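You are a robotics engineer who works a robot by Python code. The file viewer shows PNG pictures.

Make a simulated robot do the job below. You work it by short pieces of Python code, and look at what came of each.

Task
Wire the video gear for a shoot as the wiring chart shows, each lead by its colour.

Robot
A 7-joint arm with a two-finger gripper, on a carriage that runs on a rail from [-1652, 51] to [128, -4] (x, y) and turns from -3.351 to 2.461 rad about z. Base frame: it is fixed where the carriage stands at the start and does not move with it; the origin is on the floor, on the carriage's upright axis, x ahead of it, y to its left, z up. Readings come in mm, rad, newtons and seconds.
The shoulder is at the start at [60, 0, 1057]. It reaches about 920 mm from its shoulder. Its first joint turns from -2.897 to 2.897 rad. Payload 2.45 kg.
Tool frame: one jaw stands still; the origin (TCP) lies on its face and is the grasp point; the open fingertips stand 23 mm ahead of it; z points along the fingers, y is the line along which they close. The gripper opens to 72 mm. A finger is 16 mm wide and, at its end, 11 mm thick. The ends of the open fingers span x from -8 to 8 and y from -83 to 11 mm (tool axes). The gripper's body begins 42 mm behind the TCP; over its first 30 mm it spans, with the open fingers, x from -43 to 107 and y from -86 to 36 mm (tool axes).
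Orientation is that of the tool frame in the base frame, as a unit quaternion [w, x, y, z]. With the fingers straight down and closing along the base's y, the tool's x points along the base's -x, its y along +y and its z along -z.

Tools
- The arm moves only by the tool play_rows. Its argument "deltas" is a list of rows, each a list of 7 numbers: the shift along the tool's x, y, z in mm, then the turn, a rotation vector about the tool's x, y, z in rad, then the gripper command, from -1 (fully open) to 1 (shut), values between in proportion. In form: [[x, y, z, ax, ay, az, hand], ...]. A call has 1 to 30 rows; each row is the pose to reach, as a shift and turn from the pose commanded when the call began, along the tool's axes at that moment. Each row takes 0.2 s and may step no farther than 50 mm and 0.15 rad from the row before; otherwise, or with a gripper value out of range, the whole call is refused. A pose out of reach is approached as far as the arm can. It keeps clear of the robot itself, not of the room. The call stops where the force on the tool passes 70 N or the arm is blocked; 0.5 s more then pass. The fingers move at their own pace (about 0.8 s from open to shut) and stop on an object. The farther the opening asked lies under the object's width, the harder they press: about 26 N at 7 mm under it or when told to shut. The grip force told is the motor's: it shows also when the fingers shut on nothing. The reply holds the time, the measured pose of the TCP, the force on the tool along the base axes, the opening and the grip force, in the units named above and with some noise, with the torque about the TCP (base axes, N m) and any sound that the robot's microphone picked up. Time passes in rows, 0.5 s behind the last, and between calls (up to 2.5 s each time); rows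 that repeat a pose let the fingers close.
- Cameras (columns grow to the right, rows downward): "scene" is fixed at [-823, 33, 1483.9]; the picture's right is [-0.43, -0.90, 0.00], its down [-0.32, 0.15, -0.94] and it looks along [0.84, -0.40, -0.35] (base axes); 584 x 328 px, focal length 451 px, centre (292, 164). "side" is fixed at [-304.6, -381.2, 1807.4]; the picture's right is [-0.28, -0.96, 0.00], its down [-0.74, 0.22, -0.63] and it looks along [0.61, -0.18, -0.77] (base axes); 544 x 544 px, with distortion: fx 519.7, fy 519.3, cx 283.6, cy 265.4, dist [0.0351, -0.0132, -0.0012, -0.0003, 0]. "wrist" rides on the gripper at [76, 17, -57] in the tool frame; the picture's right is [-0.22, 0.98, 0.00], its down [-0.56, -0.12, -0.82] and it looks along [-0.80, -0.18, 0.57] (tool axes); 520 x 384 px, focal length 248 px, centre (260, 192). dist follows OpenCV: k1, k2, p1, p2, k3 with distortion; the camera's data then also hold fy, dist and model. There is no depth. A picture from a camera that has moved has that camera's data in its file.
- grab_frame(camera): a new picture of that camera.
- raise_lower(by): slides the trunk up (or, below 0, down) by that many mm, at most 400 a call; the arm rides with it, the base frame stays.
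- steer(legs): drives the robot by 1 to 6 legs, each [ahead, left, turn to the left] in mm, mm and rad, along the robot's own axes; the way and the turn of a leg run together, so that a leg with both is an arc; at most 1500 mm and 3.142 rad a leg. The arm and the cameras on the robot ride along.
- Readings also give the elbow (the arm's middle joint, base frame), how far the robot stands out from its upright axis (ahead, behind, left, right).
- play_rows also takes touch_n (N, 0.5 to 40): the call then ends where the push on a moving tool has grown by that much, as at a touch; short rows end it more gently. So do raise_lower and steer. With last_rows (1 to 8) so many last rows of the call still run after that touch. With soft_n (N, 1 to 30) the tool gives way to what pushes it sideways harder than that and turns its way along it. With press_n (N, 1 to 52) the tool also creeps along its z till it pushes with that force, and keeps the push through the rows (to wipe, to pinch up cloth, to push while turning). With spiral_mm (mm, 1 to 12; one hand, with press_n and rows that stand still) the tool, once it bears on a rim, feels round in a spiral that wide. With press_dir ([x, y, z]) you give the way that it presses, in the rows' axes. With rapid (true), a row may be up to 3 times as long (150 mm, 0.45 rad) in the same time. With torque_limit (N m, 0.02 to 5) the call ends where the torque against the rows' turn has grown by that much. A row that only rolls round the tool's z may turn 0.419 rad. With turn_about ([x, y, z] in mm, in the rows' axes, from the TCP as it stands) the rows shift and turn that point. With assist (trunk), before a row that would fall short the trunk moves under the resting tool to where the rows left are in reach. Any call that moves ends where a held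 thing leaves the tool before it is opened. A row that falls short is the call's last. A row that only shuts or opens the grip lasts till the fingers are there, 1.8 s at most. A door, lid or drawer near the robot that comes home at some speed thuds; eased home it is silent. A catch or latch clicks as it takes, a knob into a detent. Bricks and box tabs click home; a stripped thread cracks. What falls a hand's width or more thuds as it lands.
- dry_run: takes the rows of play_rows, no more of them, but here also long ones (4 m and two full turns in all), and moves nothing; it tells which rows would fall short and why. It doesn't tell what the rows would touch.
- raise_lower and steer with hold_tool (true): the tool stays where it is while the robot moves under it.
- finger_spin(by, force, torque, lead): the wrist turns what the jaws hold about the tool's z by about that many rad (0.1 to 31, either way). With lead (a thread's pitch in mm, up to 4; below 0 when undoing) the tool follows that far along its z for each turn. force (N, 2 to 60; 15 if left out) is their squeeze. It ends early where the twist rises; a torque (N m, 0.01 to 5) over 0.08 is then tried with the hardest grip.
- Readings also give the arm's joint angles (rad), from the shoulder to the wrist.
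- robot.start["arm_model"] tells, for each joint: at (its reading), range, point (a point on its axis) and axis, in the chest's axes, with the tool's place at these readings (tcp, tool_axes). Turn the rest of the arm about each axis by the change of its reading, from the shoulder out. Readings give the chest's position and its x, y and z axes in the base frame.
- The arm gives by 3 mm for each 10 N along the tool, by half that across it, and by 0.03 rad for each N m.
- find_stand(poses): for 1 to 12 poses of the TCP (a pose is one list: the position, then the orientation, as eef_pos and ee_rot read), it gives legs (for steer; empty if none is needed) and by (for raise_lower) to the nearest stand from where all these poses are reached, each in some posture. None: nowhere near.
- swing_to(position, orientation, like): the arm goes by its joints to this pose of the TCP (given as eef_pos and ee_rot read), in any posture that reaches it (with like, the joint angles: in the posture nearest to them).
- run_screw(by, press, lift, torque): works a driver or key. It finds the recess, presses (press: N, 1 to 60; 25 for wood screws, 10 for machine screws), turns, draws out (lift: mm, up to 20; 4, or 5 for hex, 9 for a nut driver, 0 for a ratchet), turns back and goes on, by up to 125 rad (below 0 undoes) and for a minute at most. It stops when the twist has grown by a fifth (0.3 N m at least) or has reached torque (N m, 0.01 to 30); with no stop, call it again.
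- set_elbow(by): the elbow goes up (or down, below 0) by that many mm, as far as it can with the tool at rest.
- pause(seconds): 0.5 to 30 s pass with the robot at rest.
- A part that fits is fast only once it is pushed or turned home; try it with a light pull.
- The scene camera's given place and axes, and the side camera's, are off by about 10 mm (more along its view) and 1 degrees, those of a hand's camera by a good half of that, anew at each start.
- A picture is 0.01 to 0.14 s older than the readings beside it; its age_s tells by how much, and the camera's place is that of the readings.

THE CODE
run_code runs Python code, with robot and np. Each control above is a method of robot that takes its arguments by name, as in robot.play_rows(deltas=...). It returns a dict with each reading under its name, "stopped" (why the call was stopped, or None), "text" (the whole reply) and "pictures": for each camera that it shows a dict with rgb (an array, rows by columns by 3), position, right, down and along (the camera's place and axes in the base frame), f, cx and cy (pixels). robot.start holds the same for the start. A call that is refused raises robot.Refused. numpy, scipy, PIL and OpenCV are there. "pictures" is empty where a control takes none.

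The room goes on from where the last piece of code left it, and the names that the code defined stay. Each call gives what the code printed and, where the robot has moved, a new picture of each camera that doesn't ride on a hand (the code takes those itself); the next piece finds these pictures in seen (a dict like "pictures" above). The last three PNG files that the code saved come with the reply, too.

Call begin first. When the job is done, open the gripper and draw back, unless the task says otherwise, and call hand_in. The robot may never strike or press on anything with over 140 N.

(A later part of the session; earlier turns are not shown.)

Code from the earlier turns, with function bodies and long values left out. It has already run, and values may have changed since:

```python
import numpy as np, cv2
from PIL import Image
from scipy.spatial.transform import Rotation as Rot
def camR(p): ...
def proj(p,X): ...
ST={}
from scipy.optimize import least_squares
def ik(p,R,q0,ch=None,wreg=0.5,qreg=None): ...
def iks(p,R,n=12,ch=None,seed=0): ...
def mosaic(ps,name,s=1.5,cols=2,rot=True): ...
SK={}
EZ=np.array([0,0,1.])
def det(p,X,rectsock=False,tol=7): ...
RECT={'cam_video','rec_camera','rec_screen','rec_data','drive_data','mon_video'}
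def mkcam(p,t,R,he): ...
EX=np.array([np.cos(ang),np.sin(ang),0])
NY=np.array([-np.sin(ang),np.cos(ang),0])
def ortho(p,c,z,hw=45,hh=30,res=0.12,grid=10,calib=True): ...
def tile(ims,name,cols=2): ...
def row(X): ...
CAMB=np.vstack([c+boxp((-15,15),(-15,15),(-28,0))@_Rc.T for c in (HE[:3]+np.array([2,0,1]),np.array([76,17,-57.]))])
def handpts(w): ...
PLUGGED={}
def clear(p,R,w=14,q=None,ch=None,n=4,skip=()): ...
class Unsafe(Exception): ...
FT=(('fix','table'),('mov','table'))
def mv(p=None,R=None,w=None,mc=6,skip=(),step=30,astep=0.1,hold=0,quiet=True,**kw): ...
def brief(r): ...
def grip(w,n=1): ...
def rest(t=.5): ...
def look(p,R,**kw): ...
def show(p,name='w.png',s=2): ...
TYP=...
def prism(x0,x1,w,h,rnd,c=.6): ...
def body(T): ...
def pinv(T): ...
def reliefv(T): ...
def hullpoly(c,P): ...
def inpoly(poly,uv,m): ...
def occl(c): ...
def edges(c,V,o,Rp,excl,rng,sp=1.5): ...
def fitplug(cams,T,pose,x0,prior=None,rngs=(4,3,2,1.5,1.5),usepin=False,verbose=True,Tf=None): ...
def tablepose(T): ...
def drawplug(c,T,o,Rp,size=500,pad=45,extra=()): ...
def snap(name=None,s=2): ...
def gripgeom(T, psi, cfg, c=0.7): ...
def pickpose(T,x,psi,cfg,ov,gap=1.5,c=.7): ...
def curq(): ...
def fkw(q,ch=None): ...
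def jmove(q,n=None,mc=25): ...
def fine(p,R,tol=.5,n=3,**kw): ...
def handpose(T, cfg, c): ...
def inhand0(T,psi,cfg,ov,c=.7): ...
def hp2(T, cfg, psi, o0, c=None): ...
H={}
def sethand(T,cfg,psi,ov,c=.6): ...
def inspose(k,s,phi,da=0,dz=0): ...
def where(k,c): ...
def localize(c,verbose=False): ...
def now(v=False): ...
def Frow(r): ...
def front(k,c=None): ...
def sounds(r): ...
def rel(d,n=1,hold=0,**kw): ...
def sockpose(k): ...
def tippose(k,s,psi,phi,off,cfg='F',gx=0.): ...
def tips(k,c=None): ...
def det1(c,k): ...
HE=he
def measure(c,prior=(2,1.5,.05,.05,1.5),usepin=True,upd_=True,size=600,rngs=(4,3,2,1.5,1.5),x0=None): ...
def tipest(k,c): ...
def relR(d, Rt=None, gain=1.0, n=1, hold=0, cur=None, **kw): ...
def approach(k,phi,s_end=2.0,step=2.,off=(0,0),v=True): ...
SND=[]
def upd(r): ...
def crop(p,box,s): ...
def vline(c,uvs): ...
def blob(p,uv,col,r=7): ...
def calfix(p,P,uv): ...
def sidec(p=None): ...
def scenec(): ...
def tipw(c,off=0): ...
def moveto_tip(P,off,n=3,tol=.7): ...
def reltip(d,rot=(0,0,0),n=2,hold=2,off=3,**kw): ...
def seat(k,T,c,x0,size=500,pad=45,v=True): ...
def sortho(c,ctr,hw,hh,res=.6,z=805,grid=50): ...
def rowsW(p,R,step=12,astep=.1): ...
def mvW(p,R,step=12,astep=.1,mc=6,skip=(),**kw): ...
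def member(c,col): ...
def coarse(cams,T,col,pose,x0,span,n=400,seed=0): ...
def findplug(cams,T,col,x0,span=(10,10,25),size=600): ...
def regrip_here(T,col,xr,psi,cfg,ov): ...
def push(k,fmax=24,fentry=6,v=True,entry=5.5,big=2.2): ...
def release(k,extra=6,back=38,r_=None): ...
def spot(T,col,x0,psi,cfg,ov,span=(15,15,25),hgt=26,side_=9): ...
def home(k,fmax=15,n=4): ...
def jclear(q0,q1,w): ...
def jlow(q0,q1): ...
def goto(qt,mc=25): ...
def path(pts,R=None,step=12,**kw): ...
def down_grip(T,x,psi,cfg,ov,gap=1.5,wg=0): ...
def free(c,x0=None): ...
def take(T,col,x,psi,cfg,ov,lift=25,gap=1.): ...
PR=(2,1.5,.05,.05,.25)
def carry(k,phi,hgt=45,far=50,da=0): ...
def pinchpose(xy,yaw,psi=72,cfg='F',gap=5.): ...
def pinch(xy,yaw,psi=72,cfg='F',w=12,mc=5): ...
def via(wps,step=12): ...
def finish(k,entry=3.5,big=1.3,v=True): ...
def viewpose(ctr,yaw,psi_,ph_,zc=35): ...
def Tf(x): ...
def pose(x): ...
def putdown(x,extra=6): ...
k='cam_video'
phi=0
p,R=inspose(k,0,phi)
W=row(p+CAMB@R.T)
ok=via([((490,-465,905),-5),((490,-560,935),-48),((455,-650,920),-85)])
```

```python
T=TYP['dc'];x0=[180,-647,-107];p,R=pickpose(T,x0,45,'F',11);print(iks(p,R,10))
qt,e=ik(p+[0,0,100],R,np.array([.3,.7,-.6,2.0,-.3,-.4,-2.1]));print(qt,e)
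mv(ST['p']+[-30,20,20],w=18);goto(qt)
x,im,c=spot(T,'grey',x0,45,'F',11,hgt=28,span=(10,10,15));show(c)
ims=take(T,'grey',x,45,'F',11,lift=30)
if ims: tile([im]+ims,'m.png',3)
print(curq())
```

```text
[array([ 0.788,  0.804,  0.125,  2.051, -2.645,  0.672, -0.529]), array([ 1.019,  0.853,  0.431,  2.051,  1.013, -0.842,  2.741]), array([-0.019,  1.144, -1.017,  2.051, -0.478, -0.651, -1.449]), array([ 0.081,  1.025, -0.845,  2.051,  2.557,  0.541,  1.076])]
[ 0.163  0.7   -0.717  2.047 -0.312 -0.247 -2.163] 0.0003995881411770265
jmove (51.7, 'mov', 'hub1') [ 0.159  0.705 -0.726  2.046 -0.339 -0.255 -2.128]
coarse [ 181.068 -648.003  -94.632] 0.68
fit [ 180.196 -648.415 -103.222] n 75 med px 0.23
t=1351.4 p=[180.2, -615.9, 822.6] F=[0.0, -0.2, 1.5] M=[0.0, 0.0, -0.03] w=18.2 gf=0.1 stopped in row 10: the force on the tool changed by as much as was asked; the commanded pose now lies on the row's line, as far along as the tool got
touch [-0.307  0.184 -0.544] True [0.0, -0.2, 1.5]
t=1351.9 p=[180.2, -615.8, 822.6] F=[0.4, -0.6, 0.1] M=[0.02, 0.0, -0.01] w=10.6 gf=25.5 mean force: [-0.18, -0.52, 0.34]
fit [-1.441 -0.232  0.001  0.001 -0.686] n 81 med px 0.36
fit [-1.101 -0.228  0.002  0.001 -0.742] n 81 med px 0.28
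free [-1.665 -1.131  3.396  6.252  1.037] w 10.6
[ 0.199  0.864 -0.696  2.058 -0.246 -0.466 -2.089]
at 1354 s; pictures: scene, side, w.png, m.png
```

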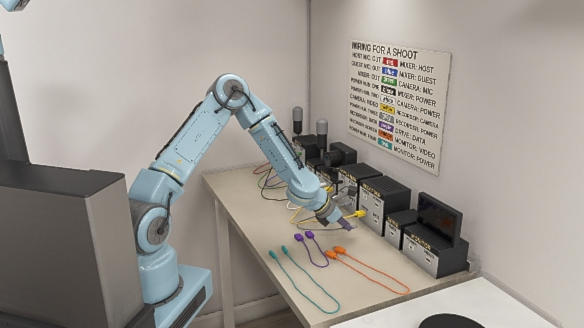

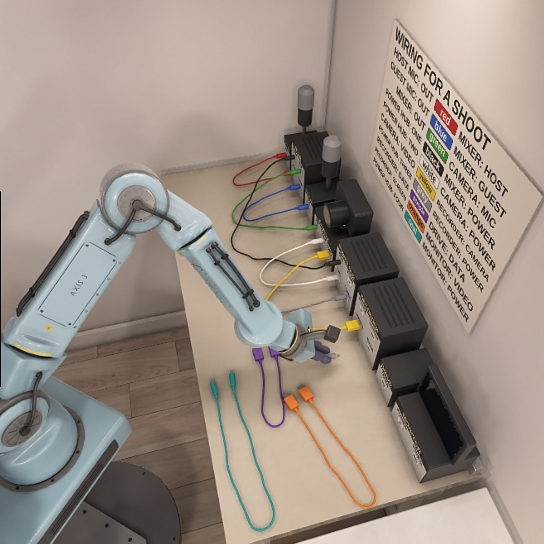

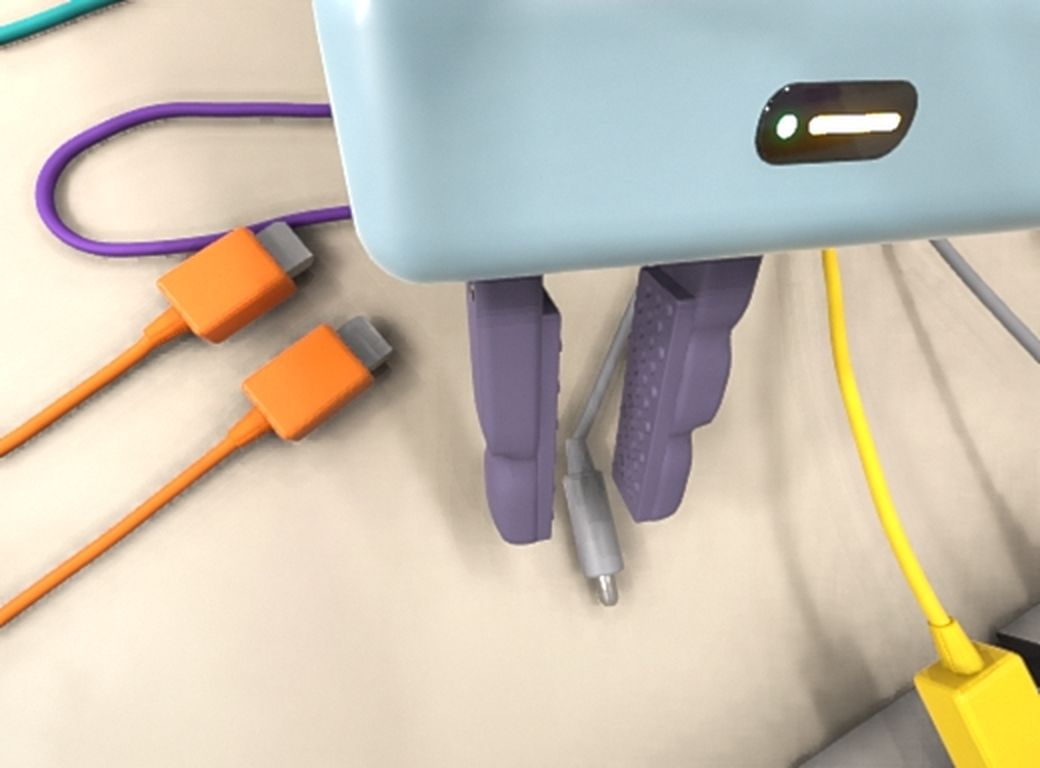

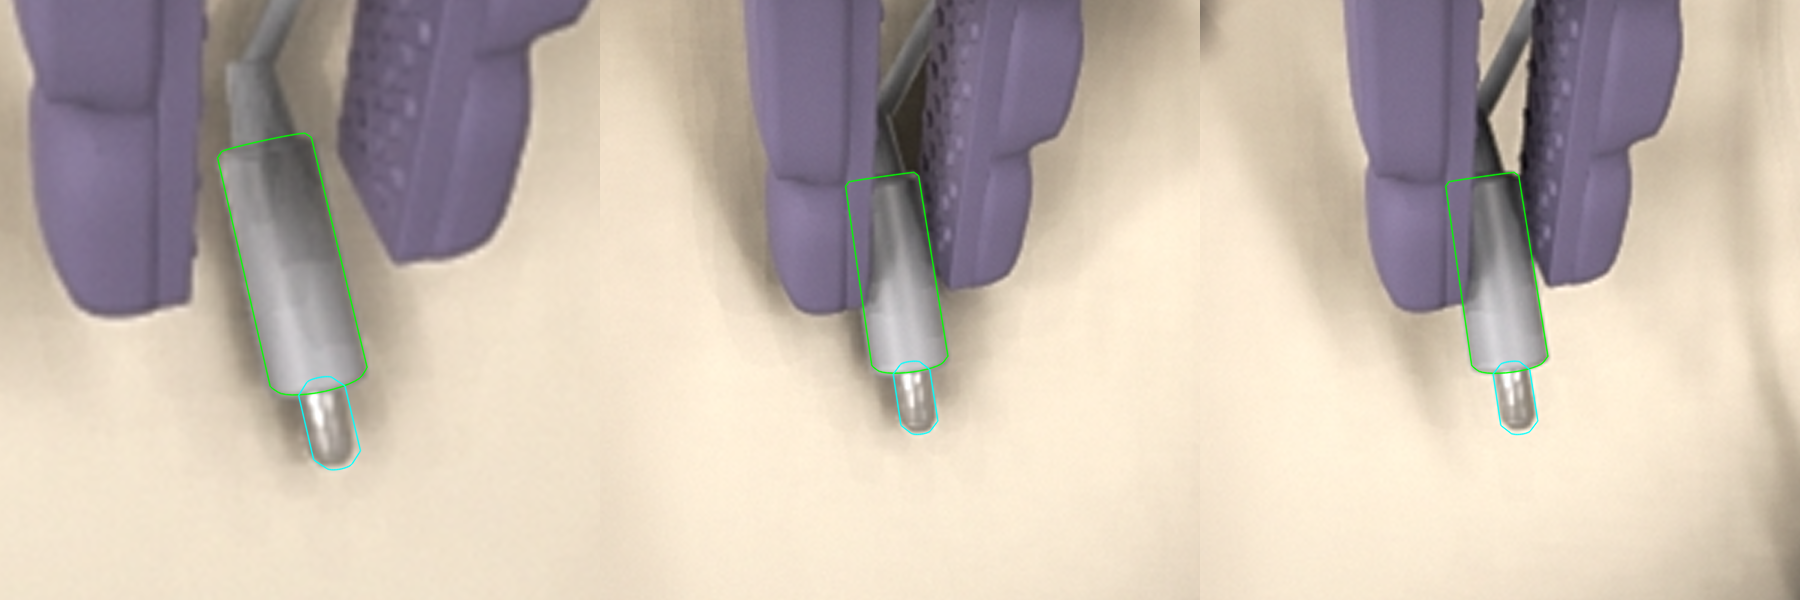

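```python
k='rec_power';phi=0
measure(H['c2'],prior=PR,x0=[-1.1,0,0,0,0],rngs=(2,1.5,1.5))
ok=via([((190,-655,898),-100)])
if ok:
    im=carry(k,phi,hgt=8,far=35);Image.fromarray(im).save('m.png')
    c=approach(k,phi,1.5,v=False);show(c,'w.png');print(tipest(k,c))
```

```text
fit [-1.108 -0.429  0.001  0.001 -0.037] n 81 med px 0.3
t=1356.7 p=[189.6, -624.0, 910.4] F=[0.3, 0.6, 0.9] M=[0.0, 0.03, -0.02] w=0.0 gf=20.9 stopped in row 6: the held thing left the tool; the commanded pose is now the measured one
at 1357 s; pictures: scene, side
```

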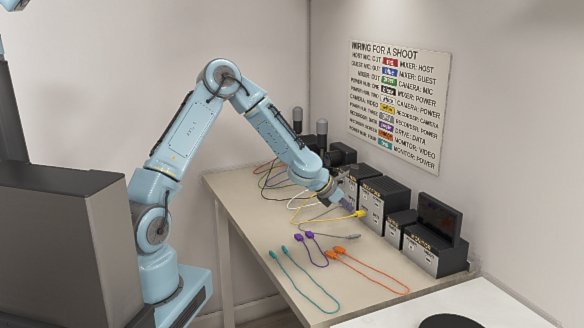

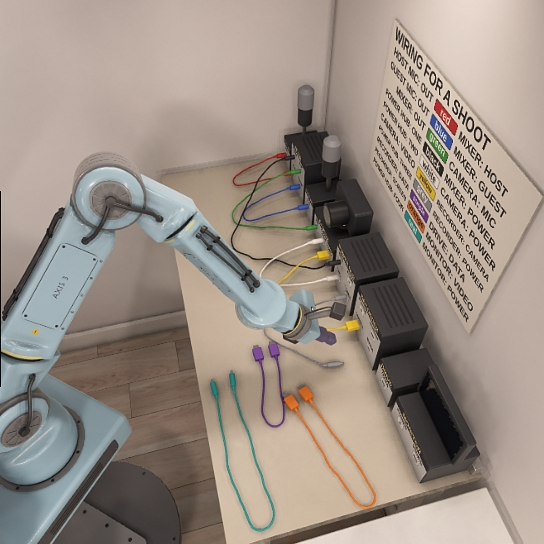

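```python
print(SND[-1:]);grip(18);c=now();show(c)
x,im=findplug([c],T,'grey',[172,-660,-100],(20,20,30));print(x)
def zoom(c,s=9): return cv2.resize(np.ascontiguousarray(c['rgb'][::-1,::-1][195:320,255:325]),None,fx=s,fy=s,interpolation=cv2.INTER_CUBIC)
tile([zoom(H['c0'],7),zoom(H['c1'],7),zoom(H['c2'],7)],'m.png',3)
```

```text
[(1333.9, 'heard: snap')]
coarse [ 175.202 -657.984 -100.391] 0.56
fit [ 176.223 -658.447  -98.57 ] n 31 med px 0.16
[ 176.223 -658.447  -98.57 ]
at 1357 s; pictures: scene, side, w.png, m.png
```

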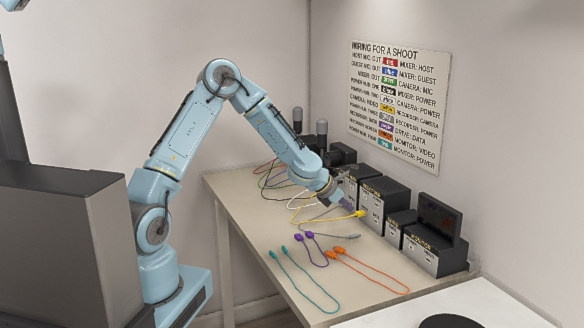

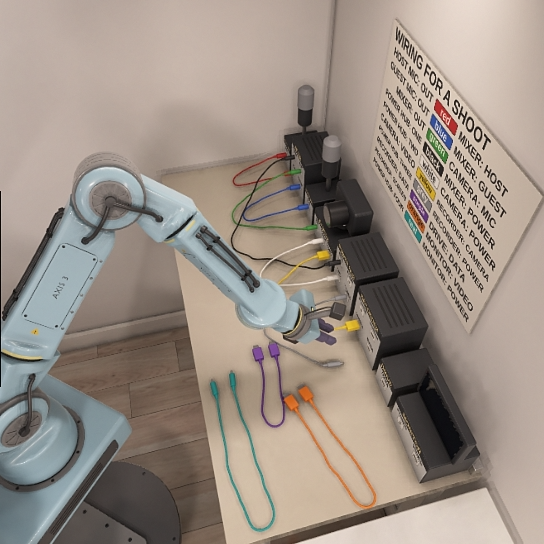

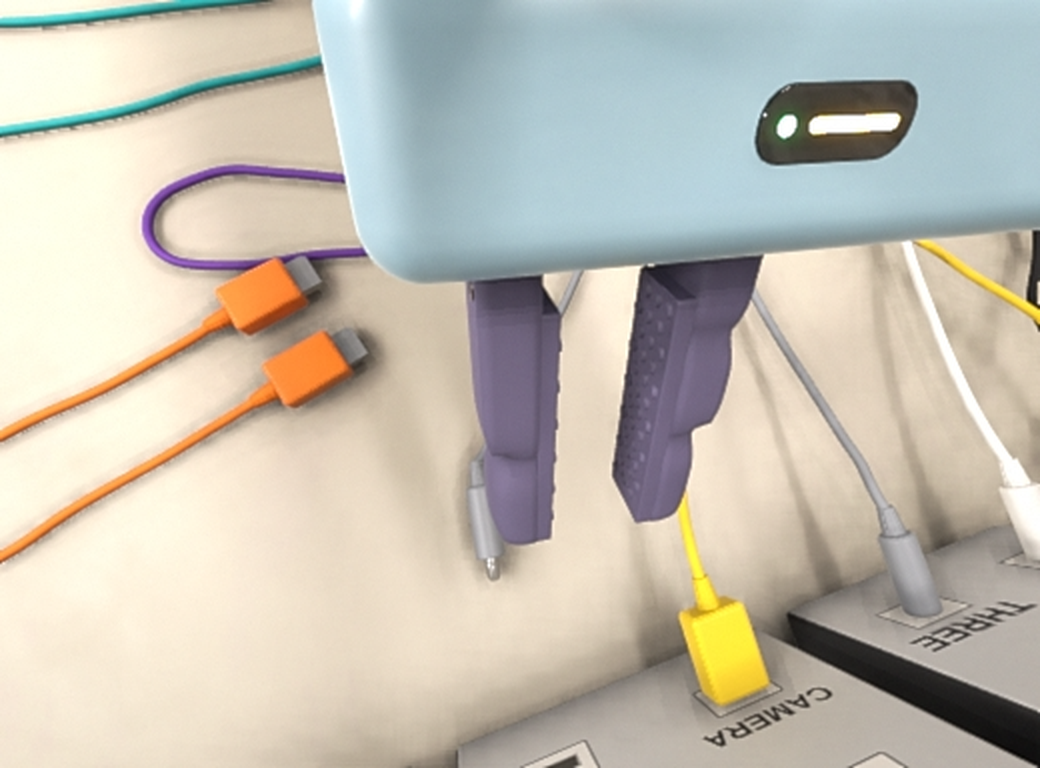

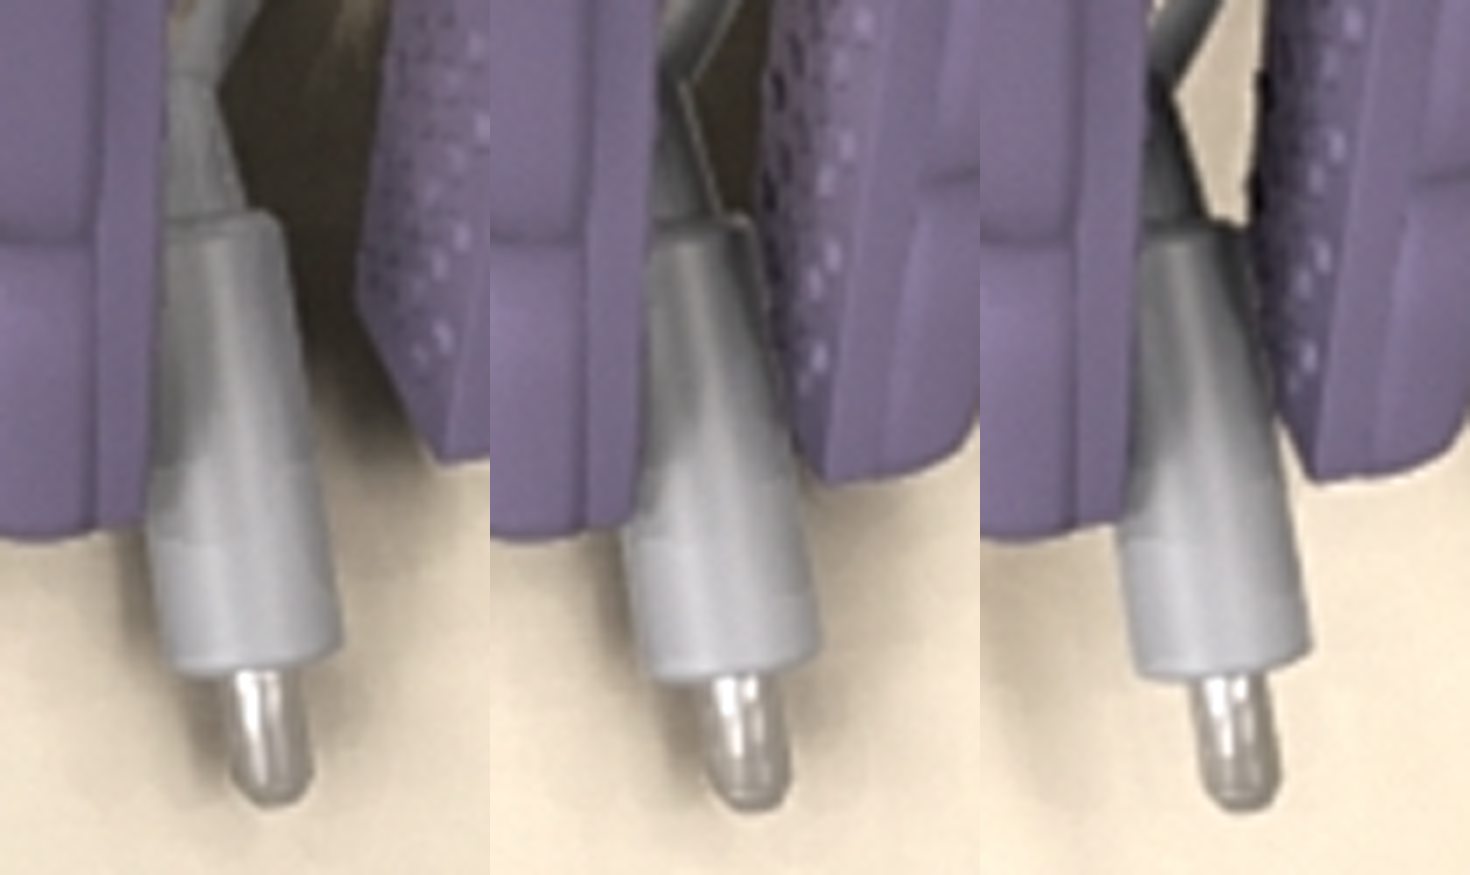

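```python
x0=list(x);psi,cfg,ov=73,'B',14.5
p,R=pickpose(T,x0,psi,cfg,ov);print(clear(p,R,18,skip=FT));qt,e=ik(p+[0,0,90],R,np.array([.8,.7,0,1.7,-.3,.6,-.6]));print(qt,e)
mv(ST['p']+[0,45,50]);goto(qt)
mv(p+[0,0,24]+R[:,1]*14+R[:,0]*5,R,w=34,step=12);rest();c=now();show(c)
x,im=findplug([c],T,'grey',x0,(8,8,10));Image.fromarray(im).save('m.png');print(curq())
```

```text
[(32.3, 'palm', 'table'), (42.1, 'cam', 'table'), (44.6, 'palm', 'rec_camera'), (49.5, 'fix', 'rec_camera')]
[ 0.637  0.669 -0.176  1.695 -0.039  0.574 -0.036] 0.0009759268773851231
jmove (53.1, 'palm', 'dev') [ 0.614  0.672 -0.208  1.696 -0.005  0.571 -0.058]
coarse [ 174.316 -659.475  -99.891] 0.46
fit [ 175.333 -658.771 -100.022] n 71 med px 0.21
[ 0.607  0.778 -0.178  1.726  0.056  0.421 -0.014]
at 1366 s; pictures: scene, side, w.png, m.png
```

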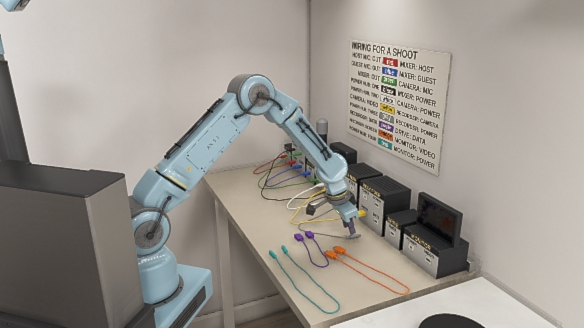

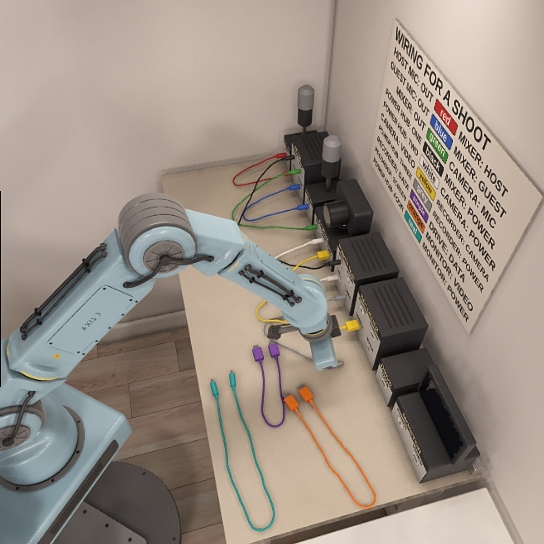

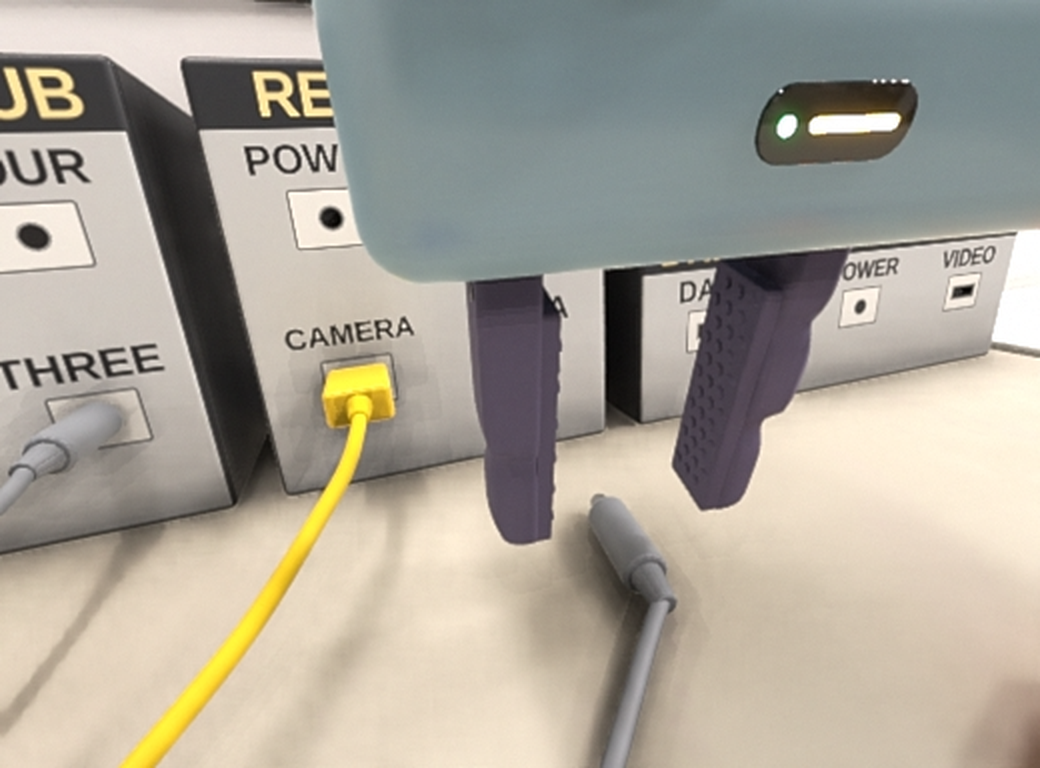

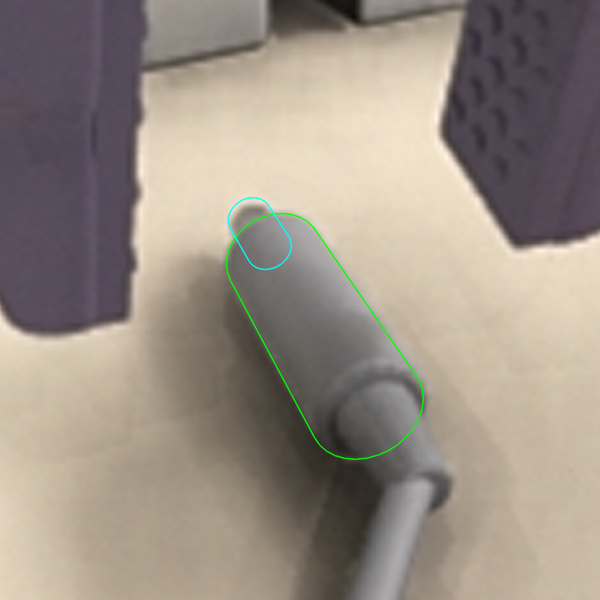

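```python
def takeB(T,col,x,psi,ov,ask=None,lift=10):
    p,R=pickpose(T,x,psi,'B',ov,1.);mv(p+[0,0,18],R,w=T['w']+7,skip=FT,step=8)
    ok,c0=down_grip(T,x,psi,'B',ov,1.,wg=T['w']-5.5 if ask is None else ask)
    if not ok: return None
    sethand(T,'B',psi,ov,c=-.2);H['col']=col;H['c0']=c0;rest();c=now();H['c1']=c
    o,_=tablepose(T)(x);H['x']=np.array([(c['tR'].T@(o-c['tp'])-H['o0'])@H['R'][:,0],0,0,0,0]);print('pre',H['x'],c['tR'].T@(o-c['tp'])-H['o0'])
    i1=measure(c,prior=(1,.5,.3,.05,.25),usepin=False,rngs=(2,1.5,1.5))
    mv(ST['p']+[0,0,lift],skip=FT,step=4,touch_n=4);rest(2);c=now();H['c2']=c;i2=measure(c,prior=(1,.5,.3,.05,.25),usepin=False,rngs=(2,1.5,1.5));brief(ST['r'])
    return [i1,i2]
ims=takeB(T,'grey',x,psi,ov)
if ims: tile(ims,'m.png',2);show(H['c2'])
```

```text
t=1372.4 p=[185.8, -633.3, 825.4] F=[0.2, 0.2, 1.0] M=[-0.01, -0.01, 0.01] w=19.0 gf=0.1 stopped in row 10: the force on the tool changed by as much as was asked; the commanded pose now lies on the row's line, as far along as the tool got
touch [-1.211 -0.18  -0.441] True [0.2, 0.2, 1.0]
t=1373.5 p=[185.8, -633.3, 825.4] F=[0.3, -0.1, 0.4] M=[0.02, 0.01, 0.0] w=10.5 gf=15.8 mean force: [-0.02, -0.09, 0.03]
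pre [-0.091  0.     0.     0.     0.   ] [ 0.198 -0.403  0.336]
fit [-0.091  0.362 -0.039  0.     0.009] n 10 med px 0.07
fit [-0.091  0.399 -0.046  0.     0.011] n 10 med px 0.02
t=1377.1 p=[184.9, -633.0, 834.2] F=[-1.1, -0.2, -0.4] M=[-0.03, 0.03, -0.01] w=10.5 gf=15.2 mean force: [-0.23, 0.08, -0.03]
at 1377 s; pictures: scene, side, m.png, w.png
```

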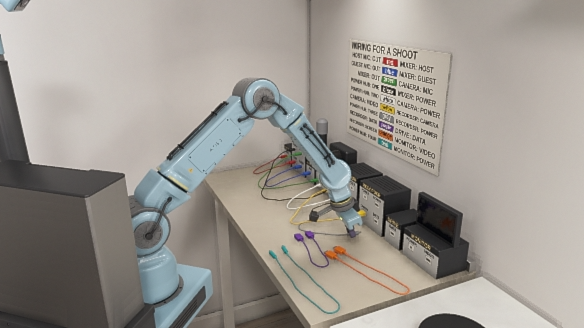

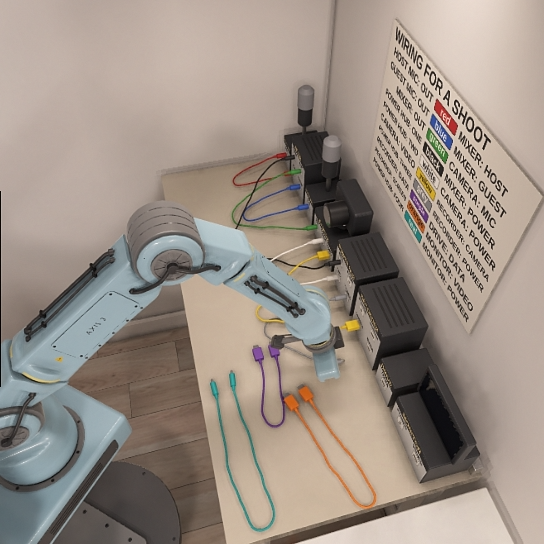

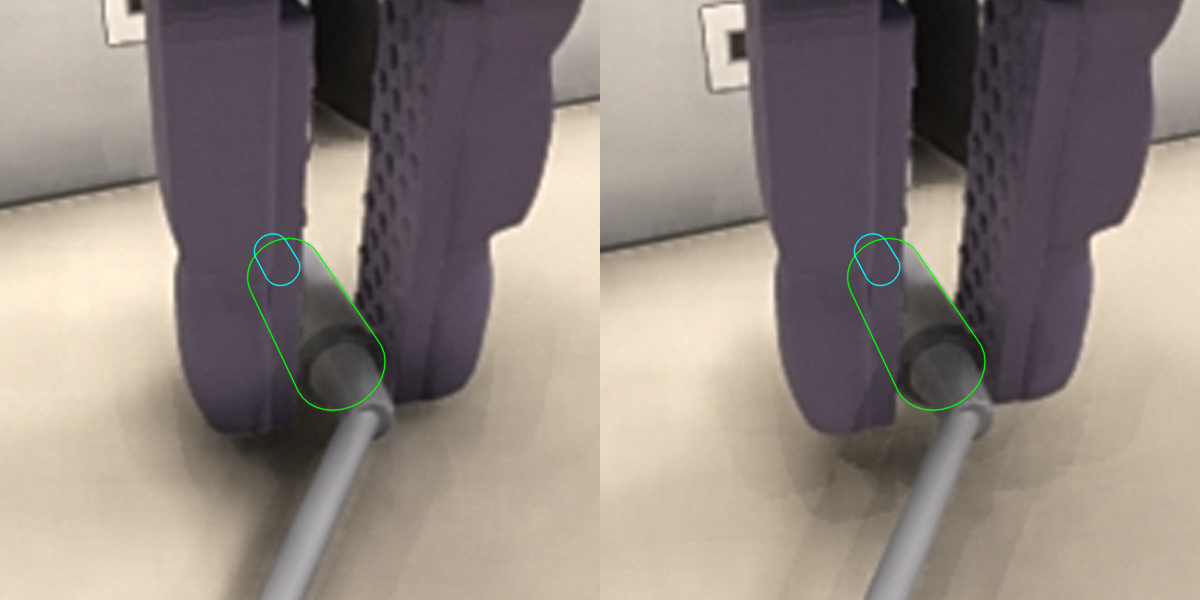

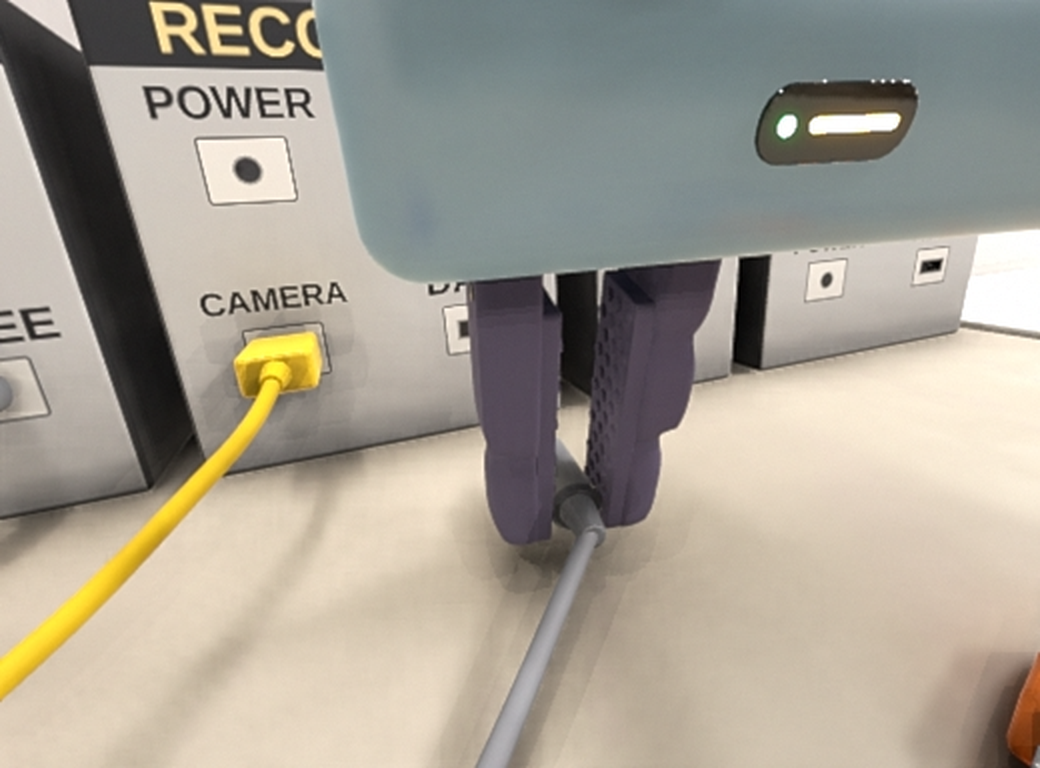

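```python
def localize(c,verbose=False):
    obs=[];ex=occl(c)
    for k,X in SK.items():
        if k in PLUGGED: continue
        v=c['position']-X
        if v@NY/np.linalg.norm(v)<.25: continue
        if (camR(c)@(X-c['position']))[2]<20: continue
        if HIDE:
            uv=np.atleast_2d(proj(c,np.array([X+EX*a+EZ*b for a in(-8,0,8) for b in(-5,0,5)])))
            if any(cv2.pointPolygonTest(np.asarray(pl,np.float32),(float(u[0]),float(u[1])),False)>=0 for pl in ex for u in uv): continue
        d=det(c,X,k in RECT,3)
        if d is not None: obs.append((k,X,d[0]))
    c['seen']=[o[0] for o in obs]
    if not obs: return c
    X=np.array([o[1] for o in obs]);UV=np.array([o[2] for o in obs])
    mk=lambda v:mkcam(c,c['tp']+v[:3],Rot.from_rotvec(v[3:]*1e-3).as_matrix()@c['tR'],HE)
    s=least_squares(lambda v:np.r_[((np.atleast_2d(proj(mk(v),X))-UV)/.25).ravel(),v/[.45,.45,.45,.8,.8,.8]],np.zeros(6),loss='soft_l1',f_scale=2)
    if verbose: print('loc',[o[0] for o in obs],s.x,np.abs(s.fun[:-6]).max()*.25)
    return mk(s.x)
HIDE=True
def carryB(k,hgt=8,far=35):
    T=H['T'];p,R=inspose(k,T['pin']+far,0,0,hgt);r=mvW(p,R,step=10,touch_n=3.5)
    if r['stopped']: return None
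    p,R=inspose(k,T['pin']+10,0);r=mv(p,R,step=5,touch_n=3.5,mc=4)
    if r['stopped']: return None
    c=now(True);im=measure(c,prior=(.3,.4,.3,.05,.25),usepin=False,rngs=(2,1.5,1.5),size=500,upd_=False);print(curq(),r['gripper_width']);return im
k='rec_power';phi=0
p,R=inspose(k,0,0);print(clear(p,R,10.5));W=row(p+handpts(10.5)['motor']@R.T);print(W[np.argsort(W[:,1])][:2])
ok=via([((182,-660,860),-98),((195,-662,898),-95)],step=8)
if ok:
    im=carryB(k);Image.fromarray(im).save('m.png')
    c=approach(k,phi,1.5,v=True);show(c,'w.png');print(tipest(k,c),c.get('seen'))
```

```text
[(0.0, 'motor', 'dev'), (13.0, 'fix', 'dev'), (13.0, 'mov', 'dev'), (17.3, 'flange', 'dev')]
[[259.191   0.012 970.881]
 [243.191   0.015 970.881]]
loc ['hub4', 'rec_screen', 'rec_data', 'drive_data'] [ 0.101 -0.026  0.218 -0.062  0.152  0.175] 0.05843474127038917
fit [-0.091  0.491 -0.073  0.     0.019] n 10 med px 0.08
[ 0.571  0.759 -0.168  1.506 -0.052  0.691 -0.11 ] 10.5
  appr [-0.148 11.627  1.304] [ 0.11  -0.084  0.043]
  appr [ 0.895  9.293 -0.039] [ 0.131 -0.094  0.046]
  appr [-0.012  7.3    0.009] [ 0.067 -0.115  0.063]
  appr [ 0.157  4.191 -0.072] [-0.045  0.414  0.057]
  appr [-0.236  2.974 -0.114] [-0.05   0.386  0.061]
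  appr [-0.513  1.322 -0.776] [-0.085  0.373  0.041]
  appr [0.095 1.388 0.138] [-0.327 -0.14   0.021]
[0.095 1.388 0.138] ['hub4', 'rec_screen', 'rec_data', 'drive_data']
at 1390 s; pictures: scene, side, m.png, w.png
```

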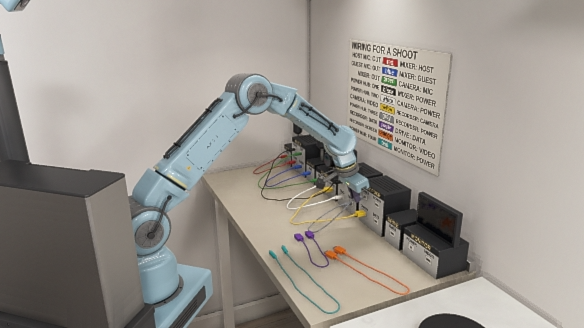

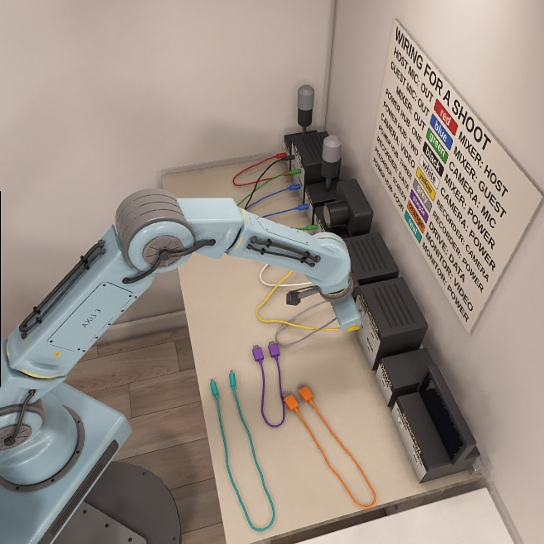

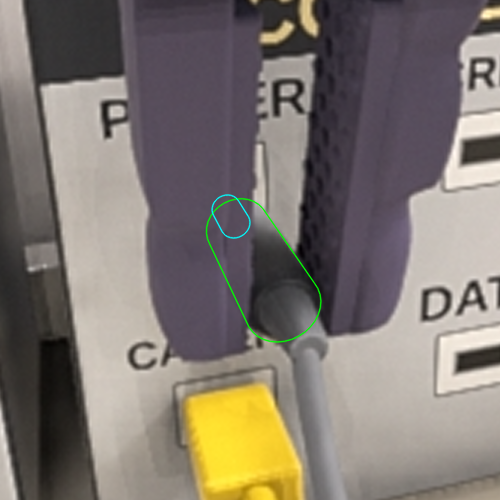

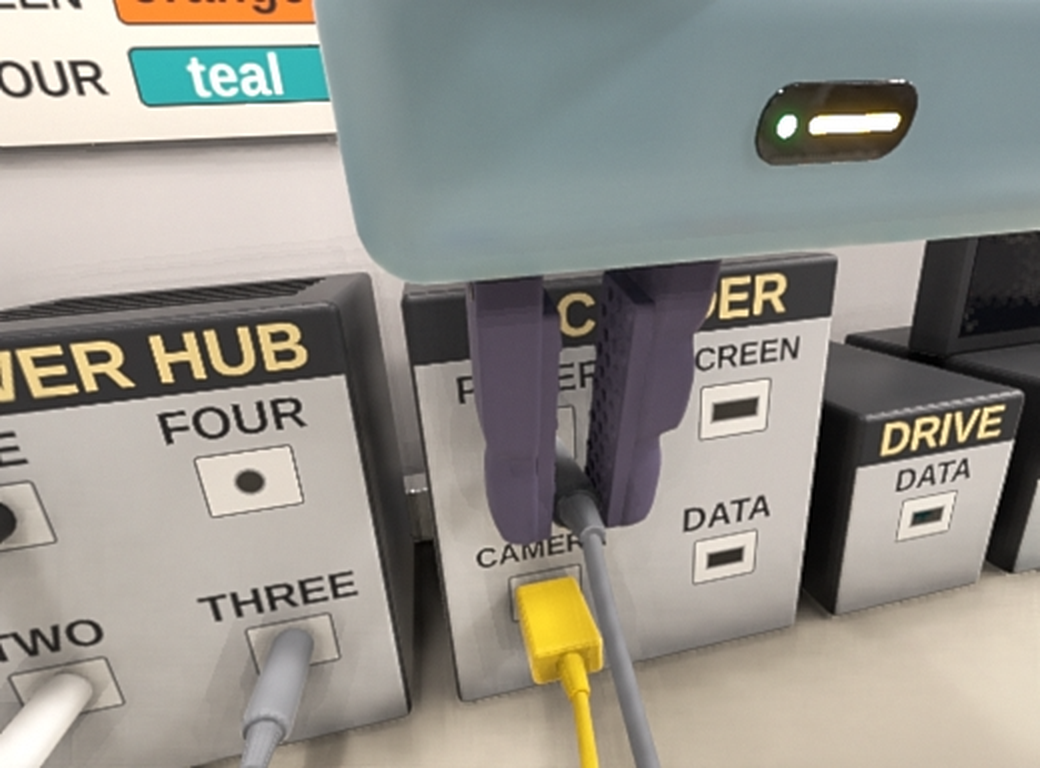

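```python
res,c,F=push(k,entry=2.5,big=1.3);print(res,F)
if res=='snap' and F[1]<14: c=home(k)
show(c,'a.png');im=measure(c,prior=(2,.4,.3,.05,.25),usepin=False,rngs=(2,1.5,1.5),size=500,upd_=False);Image.fromarray(im).save('m.png')
```

```text
[-0.54  -0.221  0.264] [-0.008 -0.06  -0.05 ] 10.5 []
  [-0.558 -0.113  0.218] [-0.086 -0.133 -0.09 ] 10.5 []
  [-0.294 -1.362  0.259] [-0.877  0.543 -0.18 ] 10.5 []
  [-0.361 -1.728  0.294] [ 0.544  1.848 -0.41 ] 10.5 []
  [-0.347 -3.006  0.285] [ 0.179  2.977 -0.26 ] 10.5 []
  [-0.287 -3.828  0.281] [ 0.093  5.135 -0.23 ] 10.5 []
  [-0.315 -4.583  0.263] [0.286 7.322 0.12 ] 10.5 []
  [-0.272 -5.461  0.272] [0.34  9.465 1.52 ] 10.5 []
  [-0.196 -5.924  0.261] [ 0.795 10.949 -0.67 ] 10.5 []
  [-0.102 -7.929  0.178] [ 0.143  9.709 -0.73 ] 10.5 []
  SOUND 1397.5 heard: snap
  [-0.109 -9.224  0.155] [ 0.853  8.73  -0.21 ] 10.5 ['heard: snap']
  [ -0.045 -10.053   0.169] [-1.243  9.226  0.03 ] 10.5 []
  [ -0.016 -10.204   0.153] [-1.204  9.898 -0.07 ] 10.5 []
snap [-1.204  9.898 -0.07 ]
  home [  0.06  -10.993  -0.312] [-1.725 15.164 -0.28 ]
fit [-0.091  0.468 -0.066  0.     0.013] n 10 med px 0.06
at 1400 s; pictures: scene, side, a.png, m.png
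```

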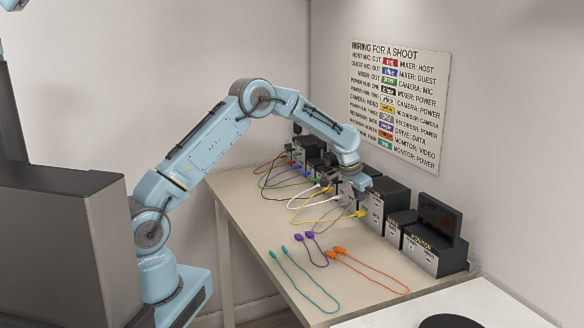

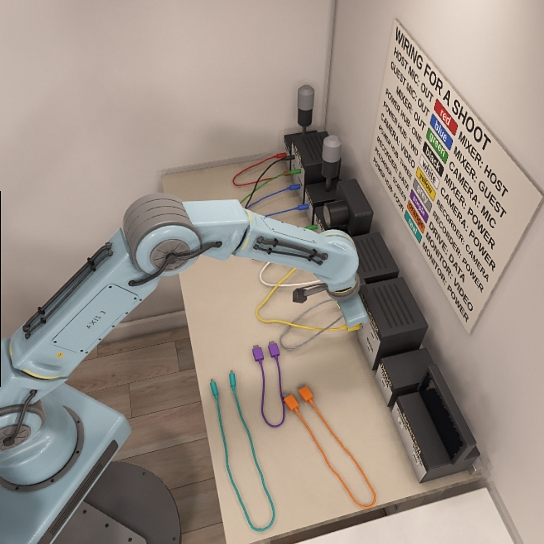

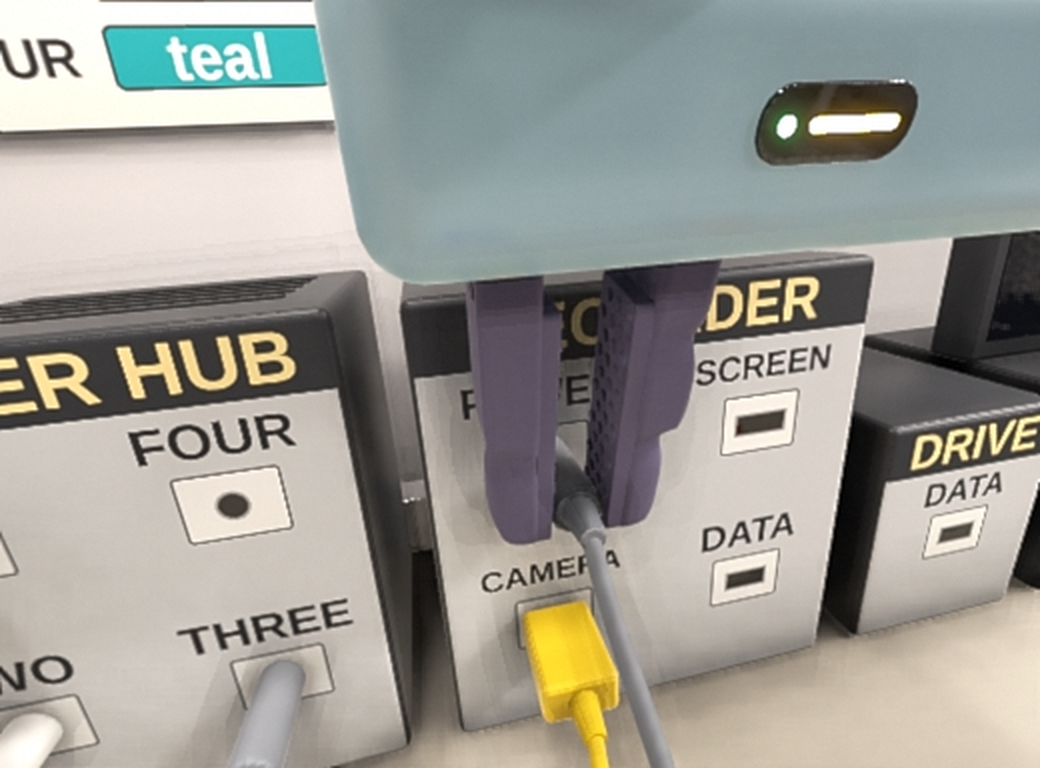

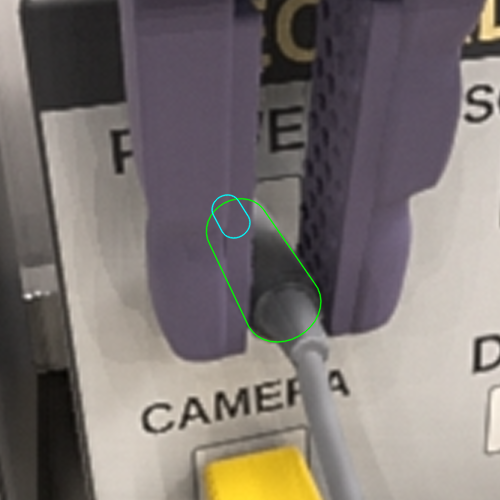

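```python
release(k,back=30);mv(ST['p']+[0,50,30]);c0=now()
p,R=pinchpose((-107,-610),-77,75,'B');qt,e=ik(p+[0,0,70],R,np.array([1.24,.77,.11,1.46,-.13,.73,-.59]));print(qt,e);goto(qt);c1=now()
mv(p+[0,0,35],R,w=14,step=10);c2=now();mosaic([c0,c1,c2],'w.png',1.2,3)
tile([ortho(c,(-95,-610),802,40,40,.15,10,calib=False) for c in (c1,c2)],'o.png')
```

```text
[ 1.444  0.807  0.225  1.482 -0.185  0.775 -0.935] 0.0006366067759878863
jmove (33.4, 'motor', 'dev') [ 1.433  0.803  0.208  1.487 -0.164  0.771 -0.946]
at 1409 s; pictures: scene, side, w.png, o.png
```

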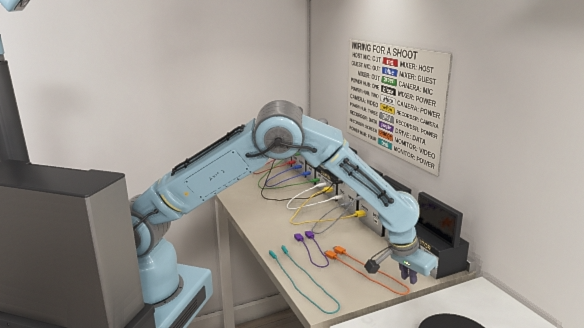

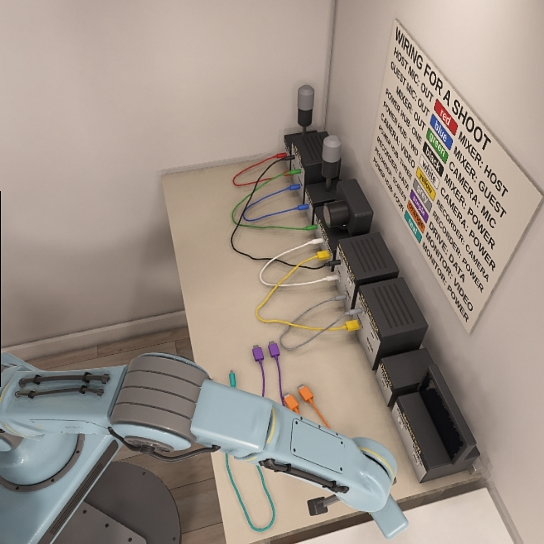

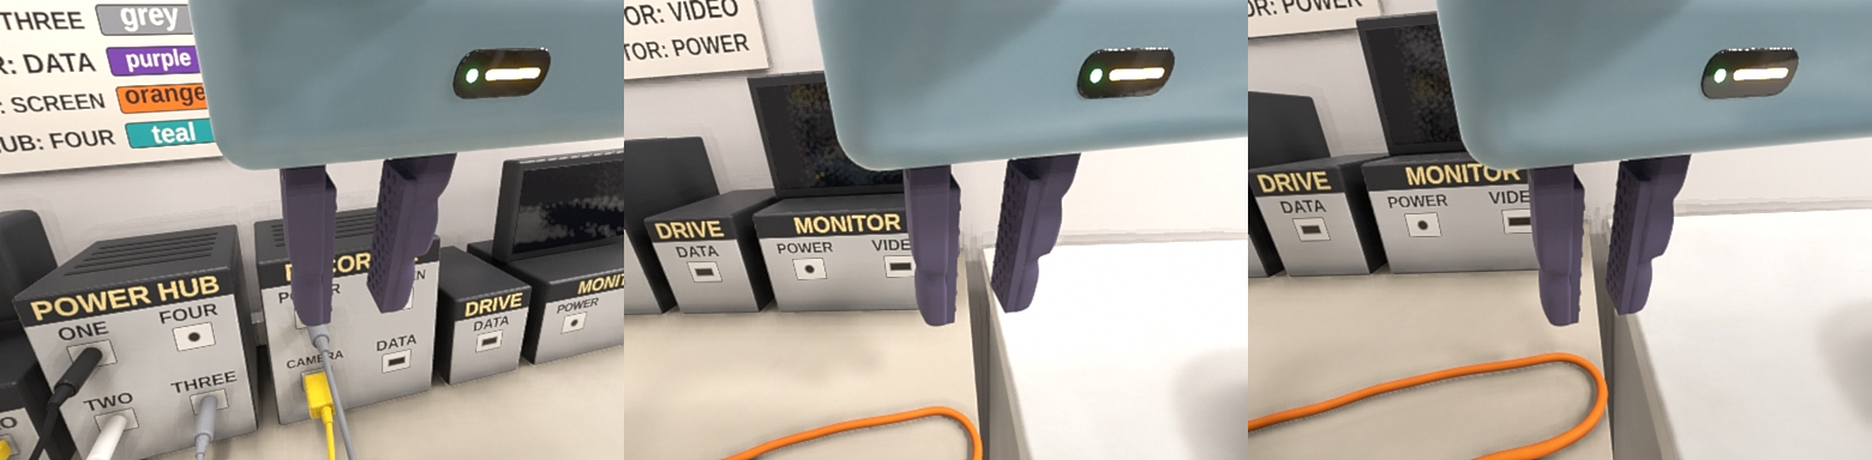

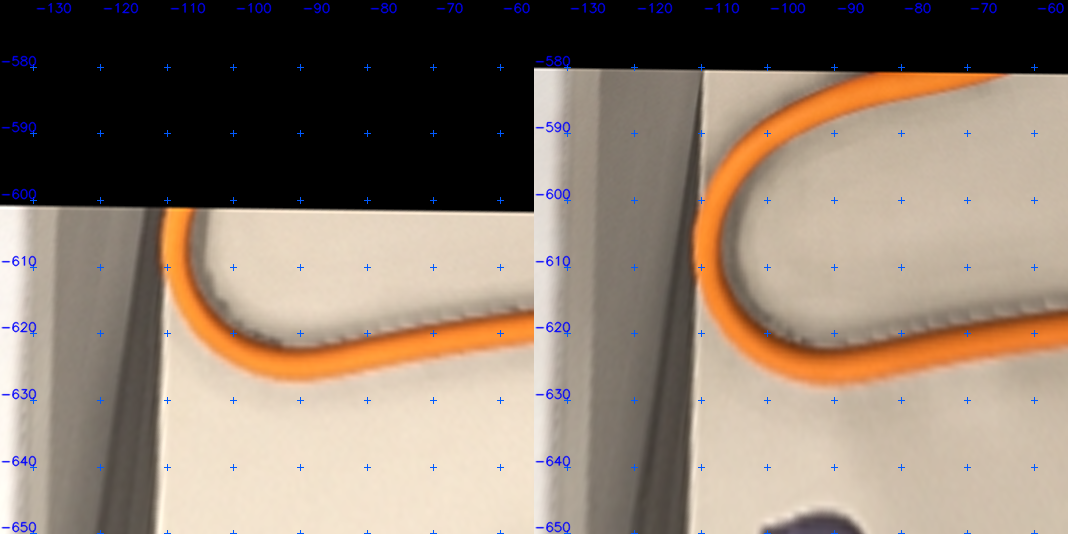

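```python
c1=pinch((-108.5,-609),-79,75,'B',w=10);assert 2<ST['r']['gripper_width']<5;R=ST['R']
r=path([ST['p']+[3,0,20],[-80,-603,910],[-30,-595,990],[40,-580,1055],[100,-575,1125]],R,skip=FT);brief(r);rest(1)
R2=Rot.from_euler('z',-79,degrees=True).as_matrix()@R
r=mvW(np.array([20,-640,1125]),R2,step=8,astep=.06,touch_n=4);rest(2.5);print(curq())
s=sidec();sc_=scenec();tile([crop(s,(244,244,544,544),2),crop(sc_,(250,20,550,320),2)],'o.png');show(now())
```

```text
t=1413.9 p=[-104.8, -606.9, 824.7] F=[0.1, 0.2, -0.1] M=[-0.01, 0.01, 0.0] w=9.7 gf=0.1 stopped in row 10: the force on the tool changed by as much as was asked; the commanded pose now lies on the row's line, as far along as the tool got
touch [-0.083  0.258  0.373]
w 2.8
t=1431.9 p=[98.5, -575.5, 1122.7] F=[-0.1, 0.5, -0.4] M=[-0.01, 0.01, 0.02] w=2.8 gf=26.0
[ 0.855  0.604 -0.243  1.117 -0.532  1.525  0.527]
at 1441 s; pictures: scene, side, o.png, w.png
```

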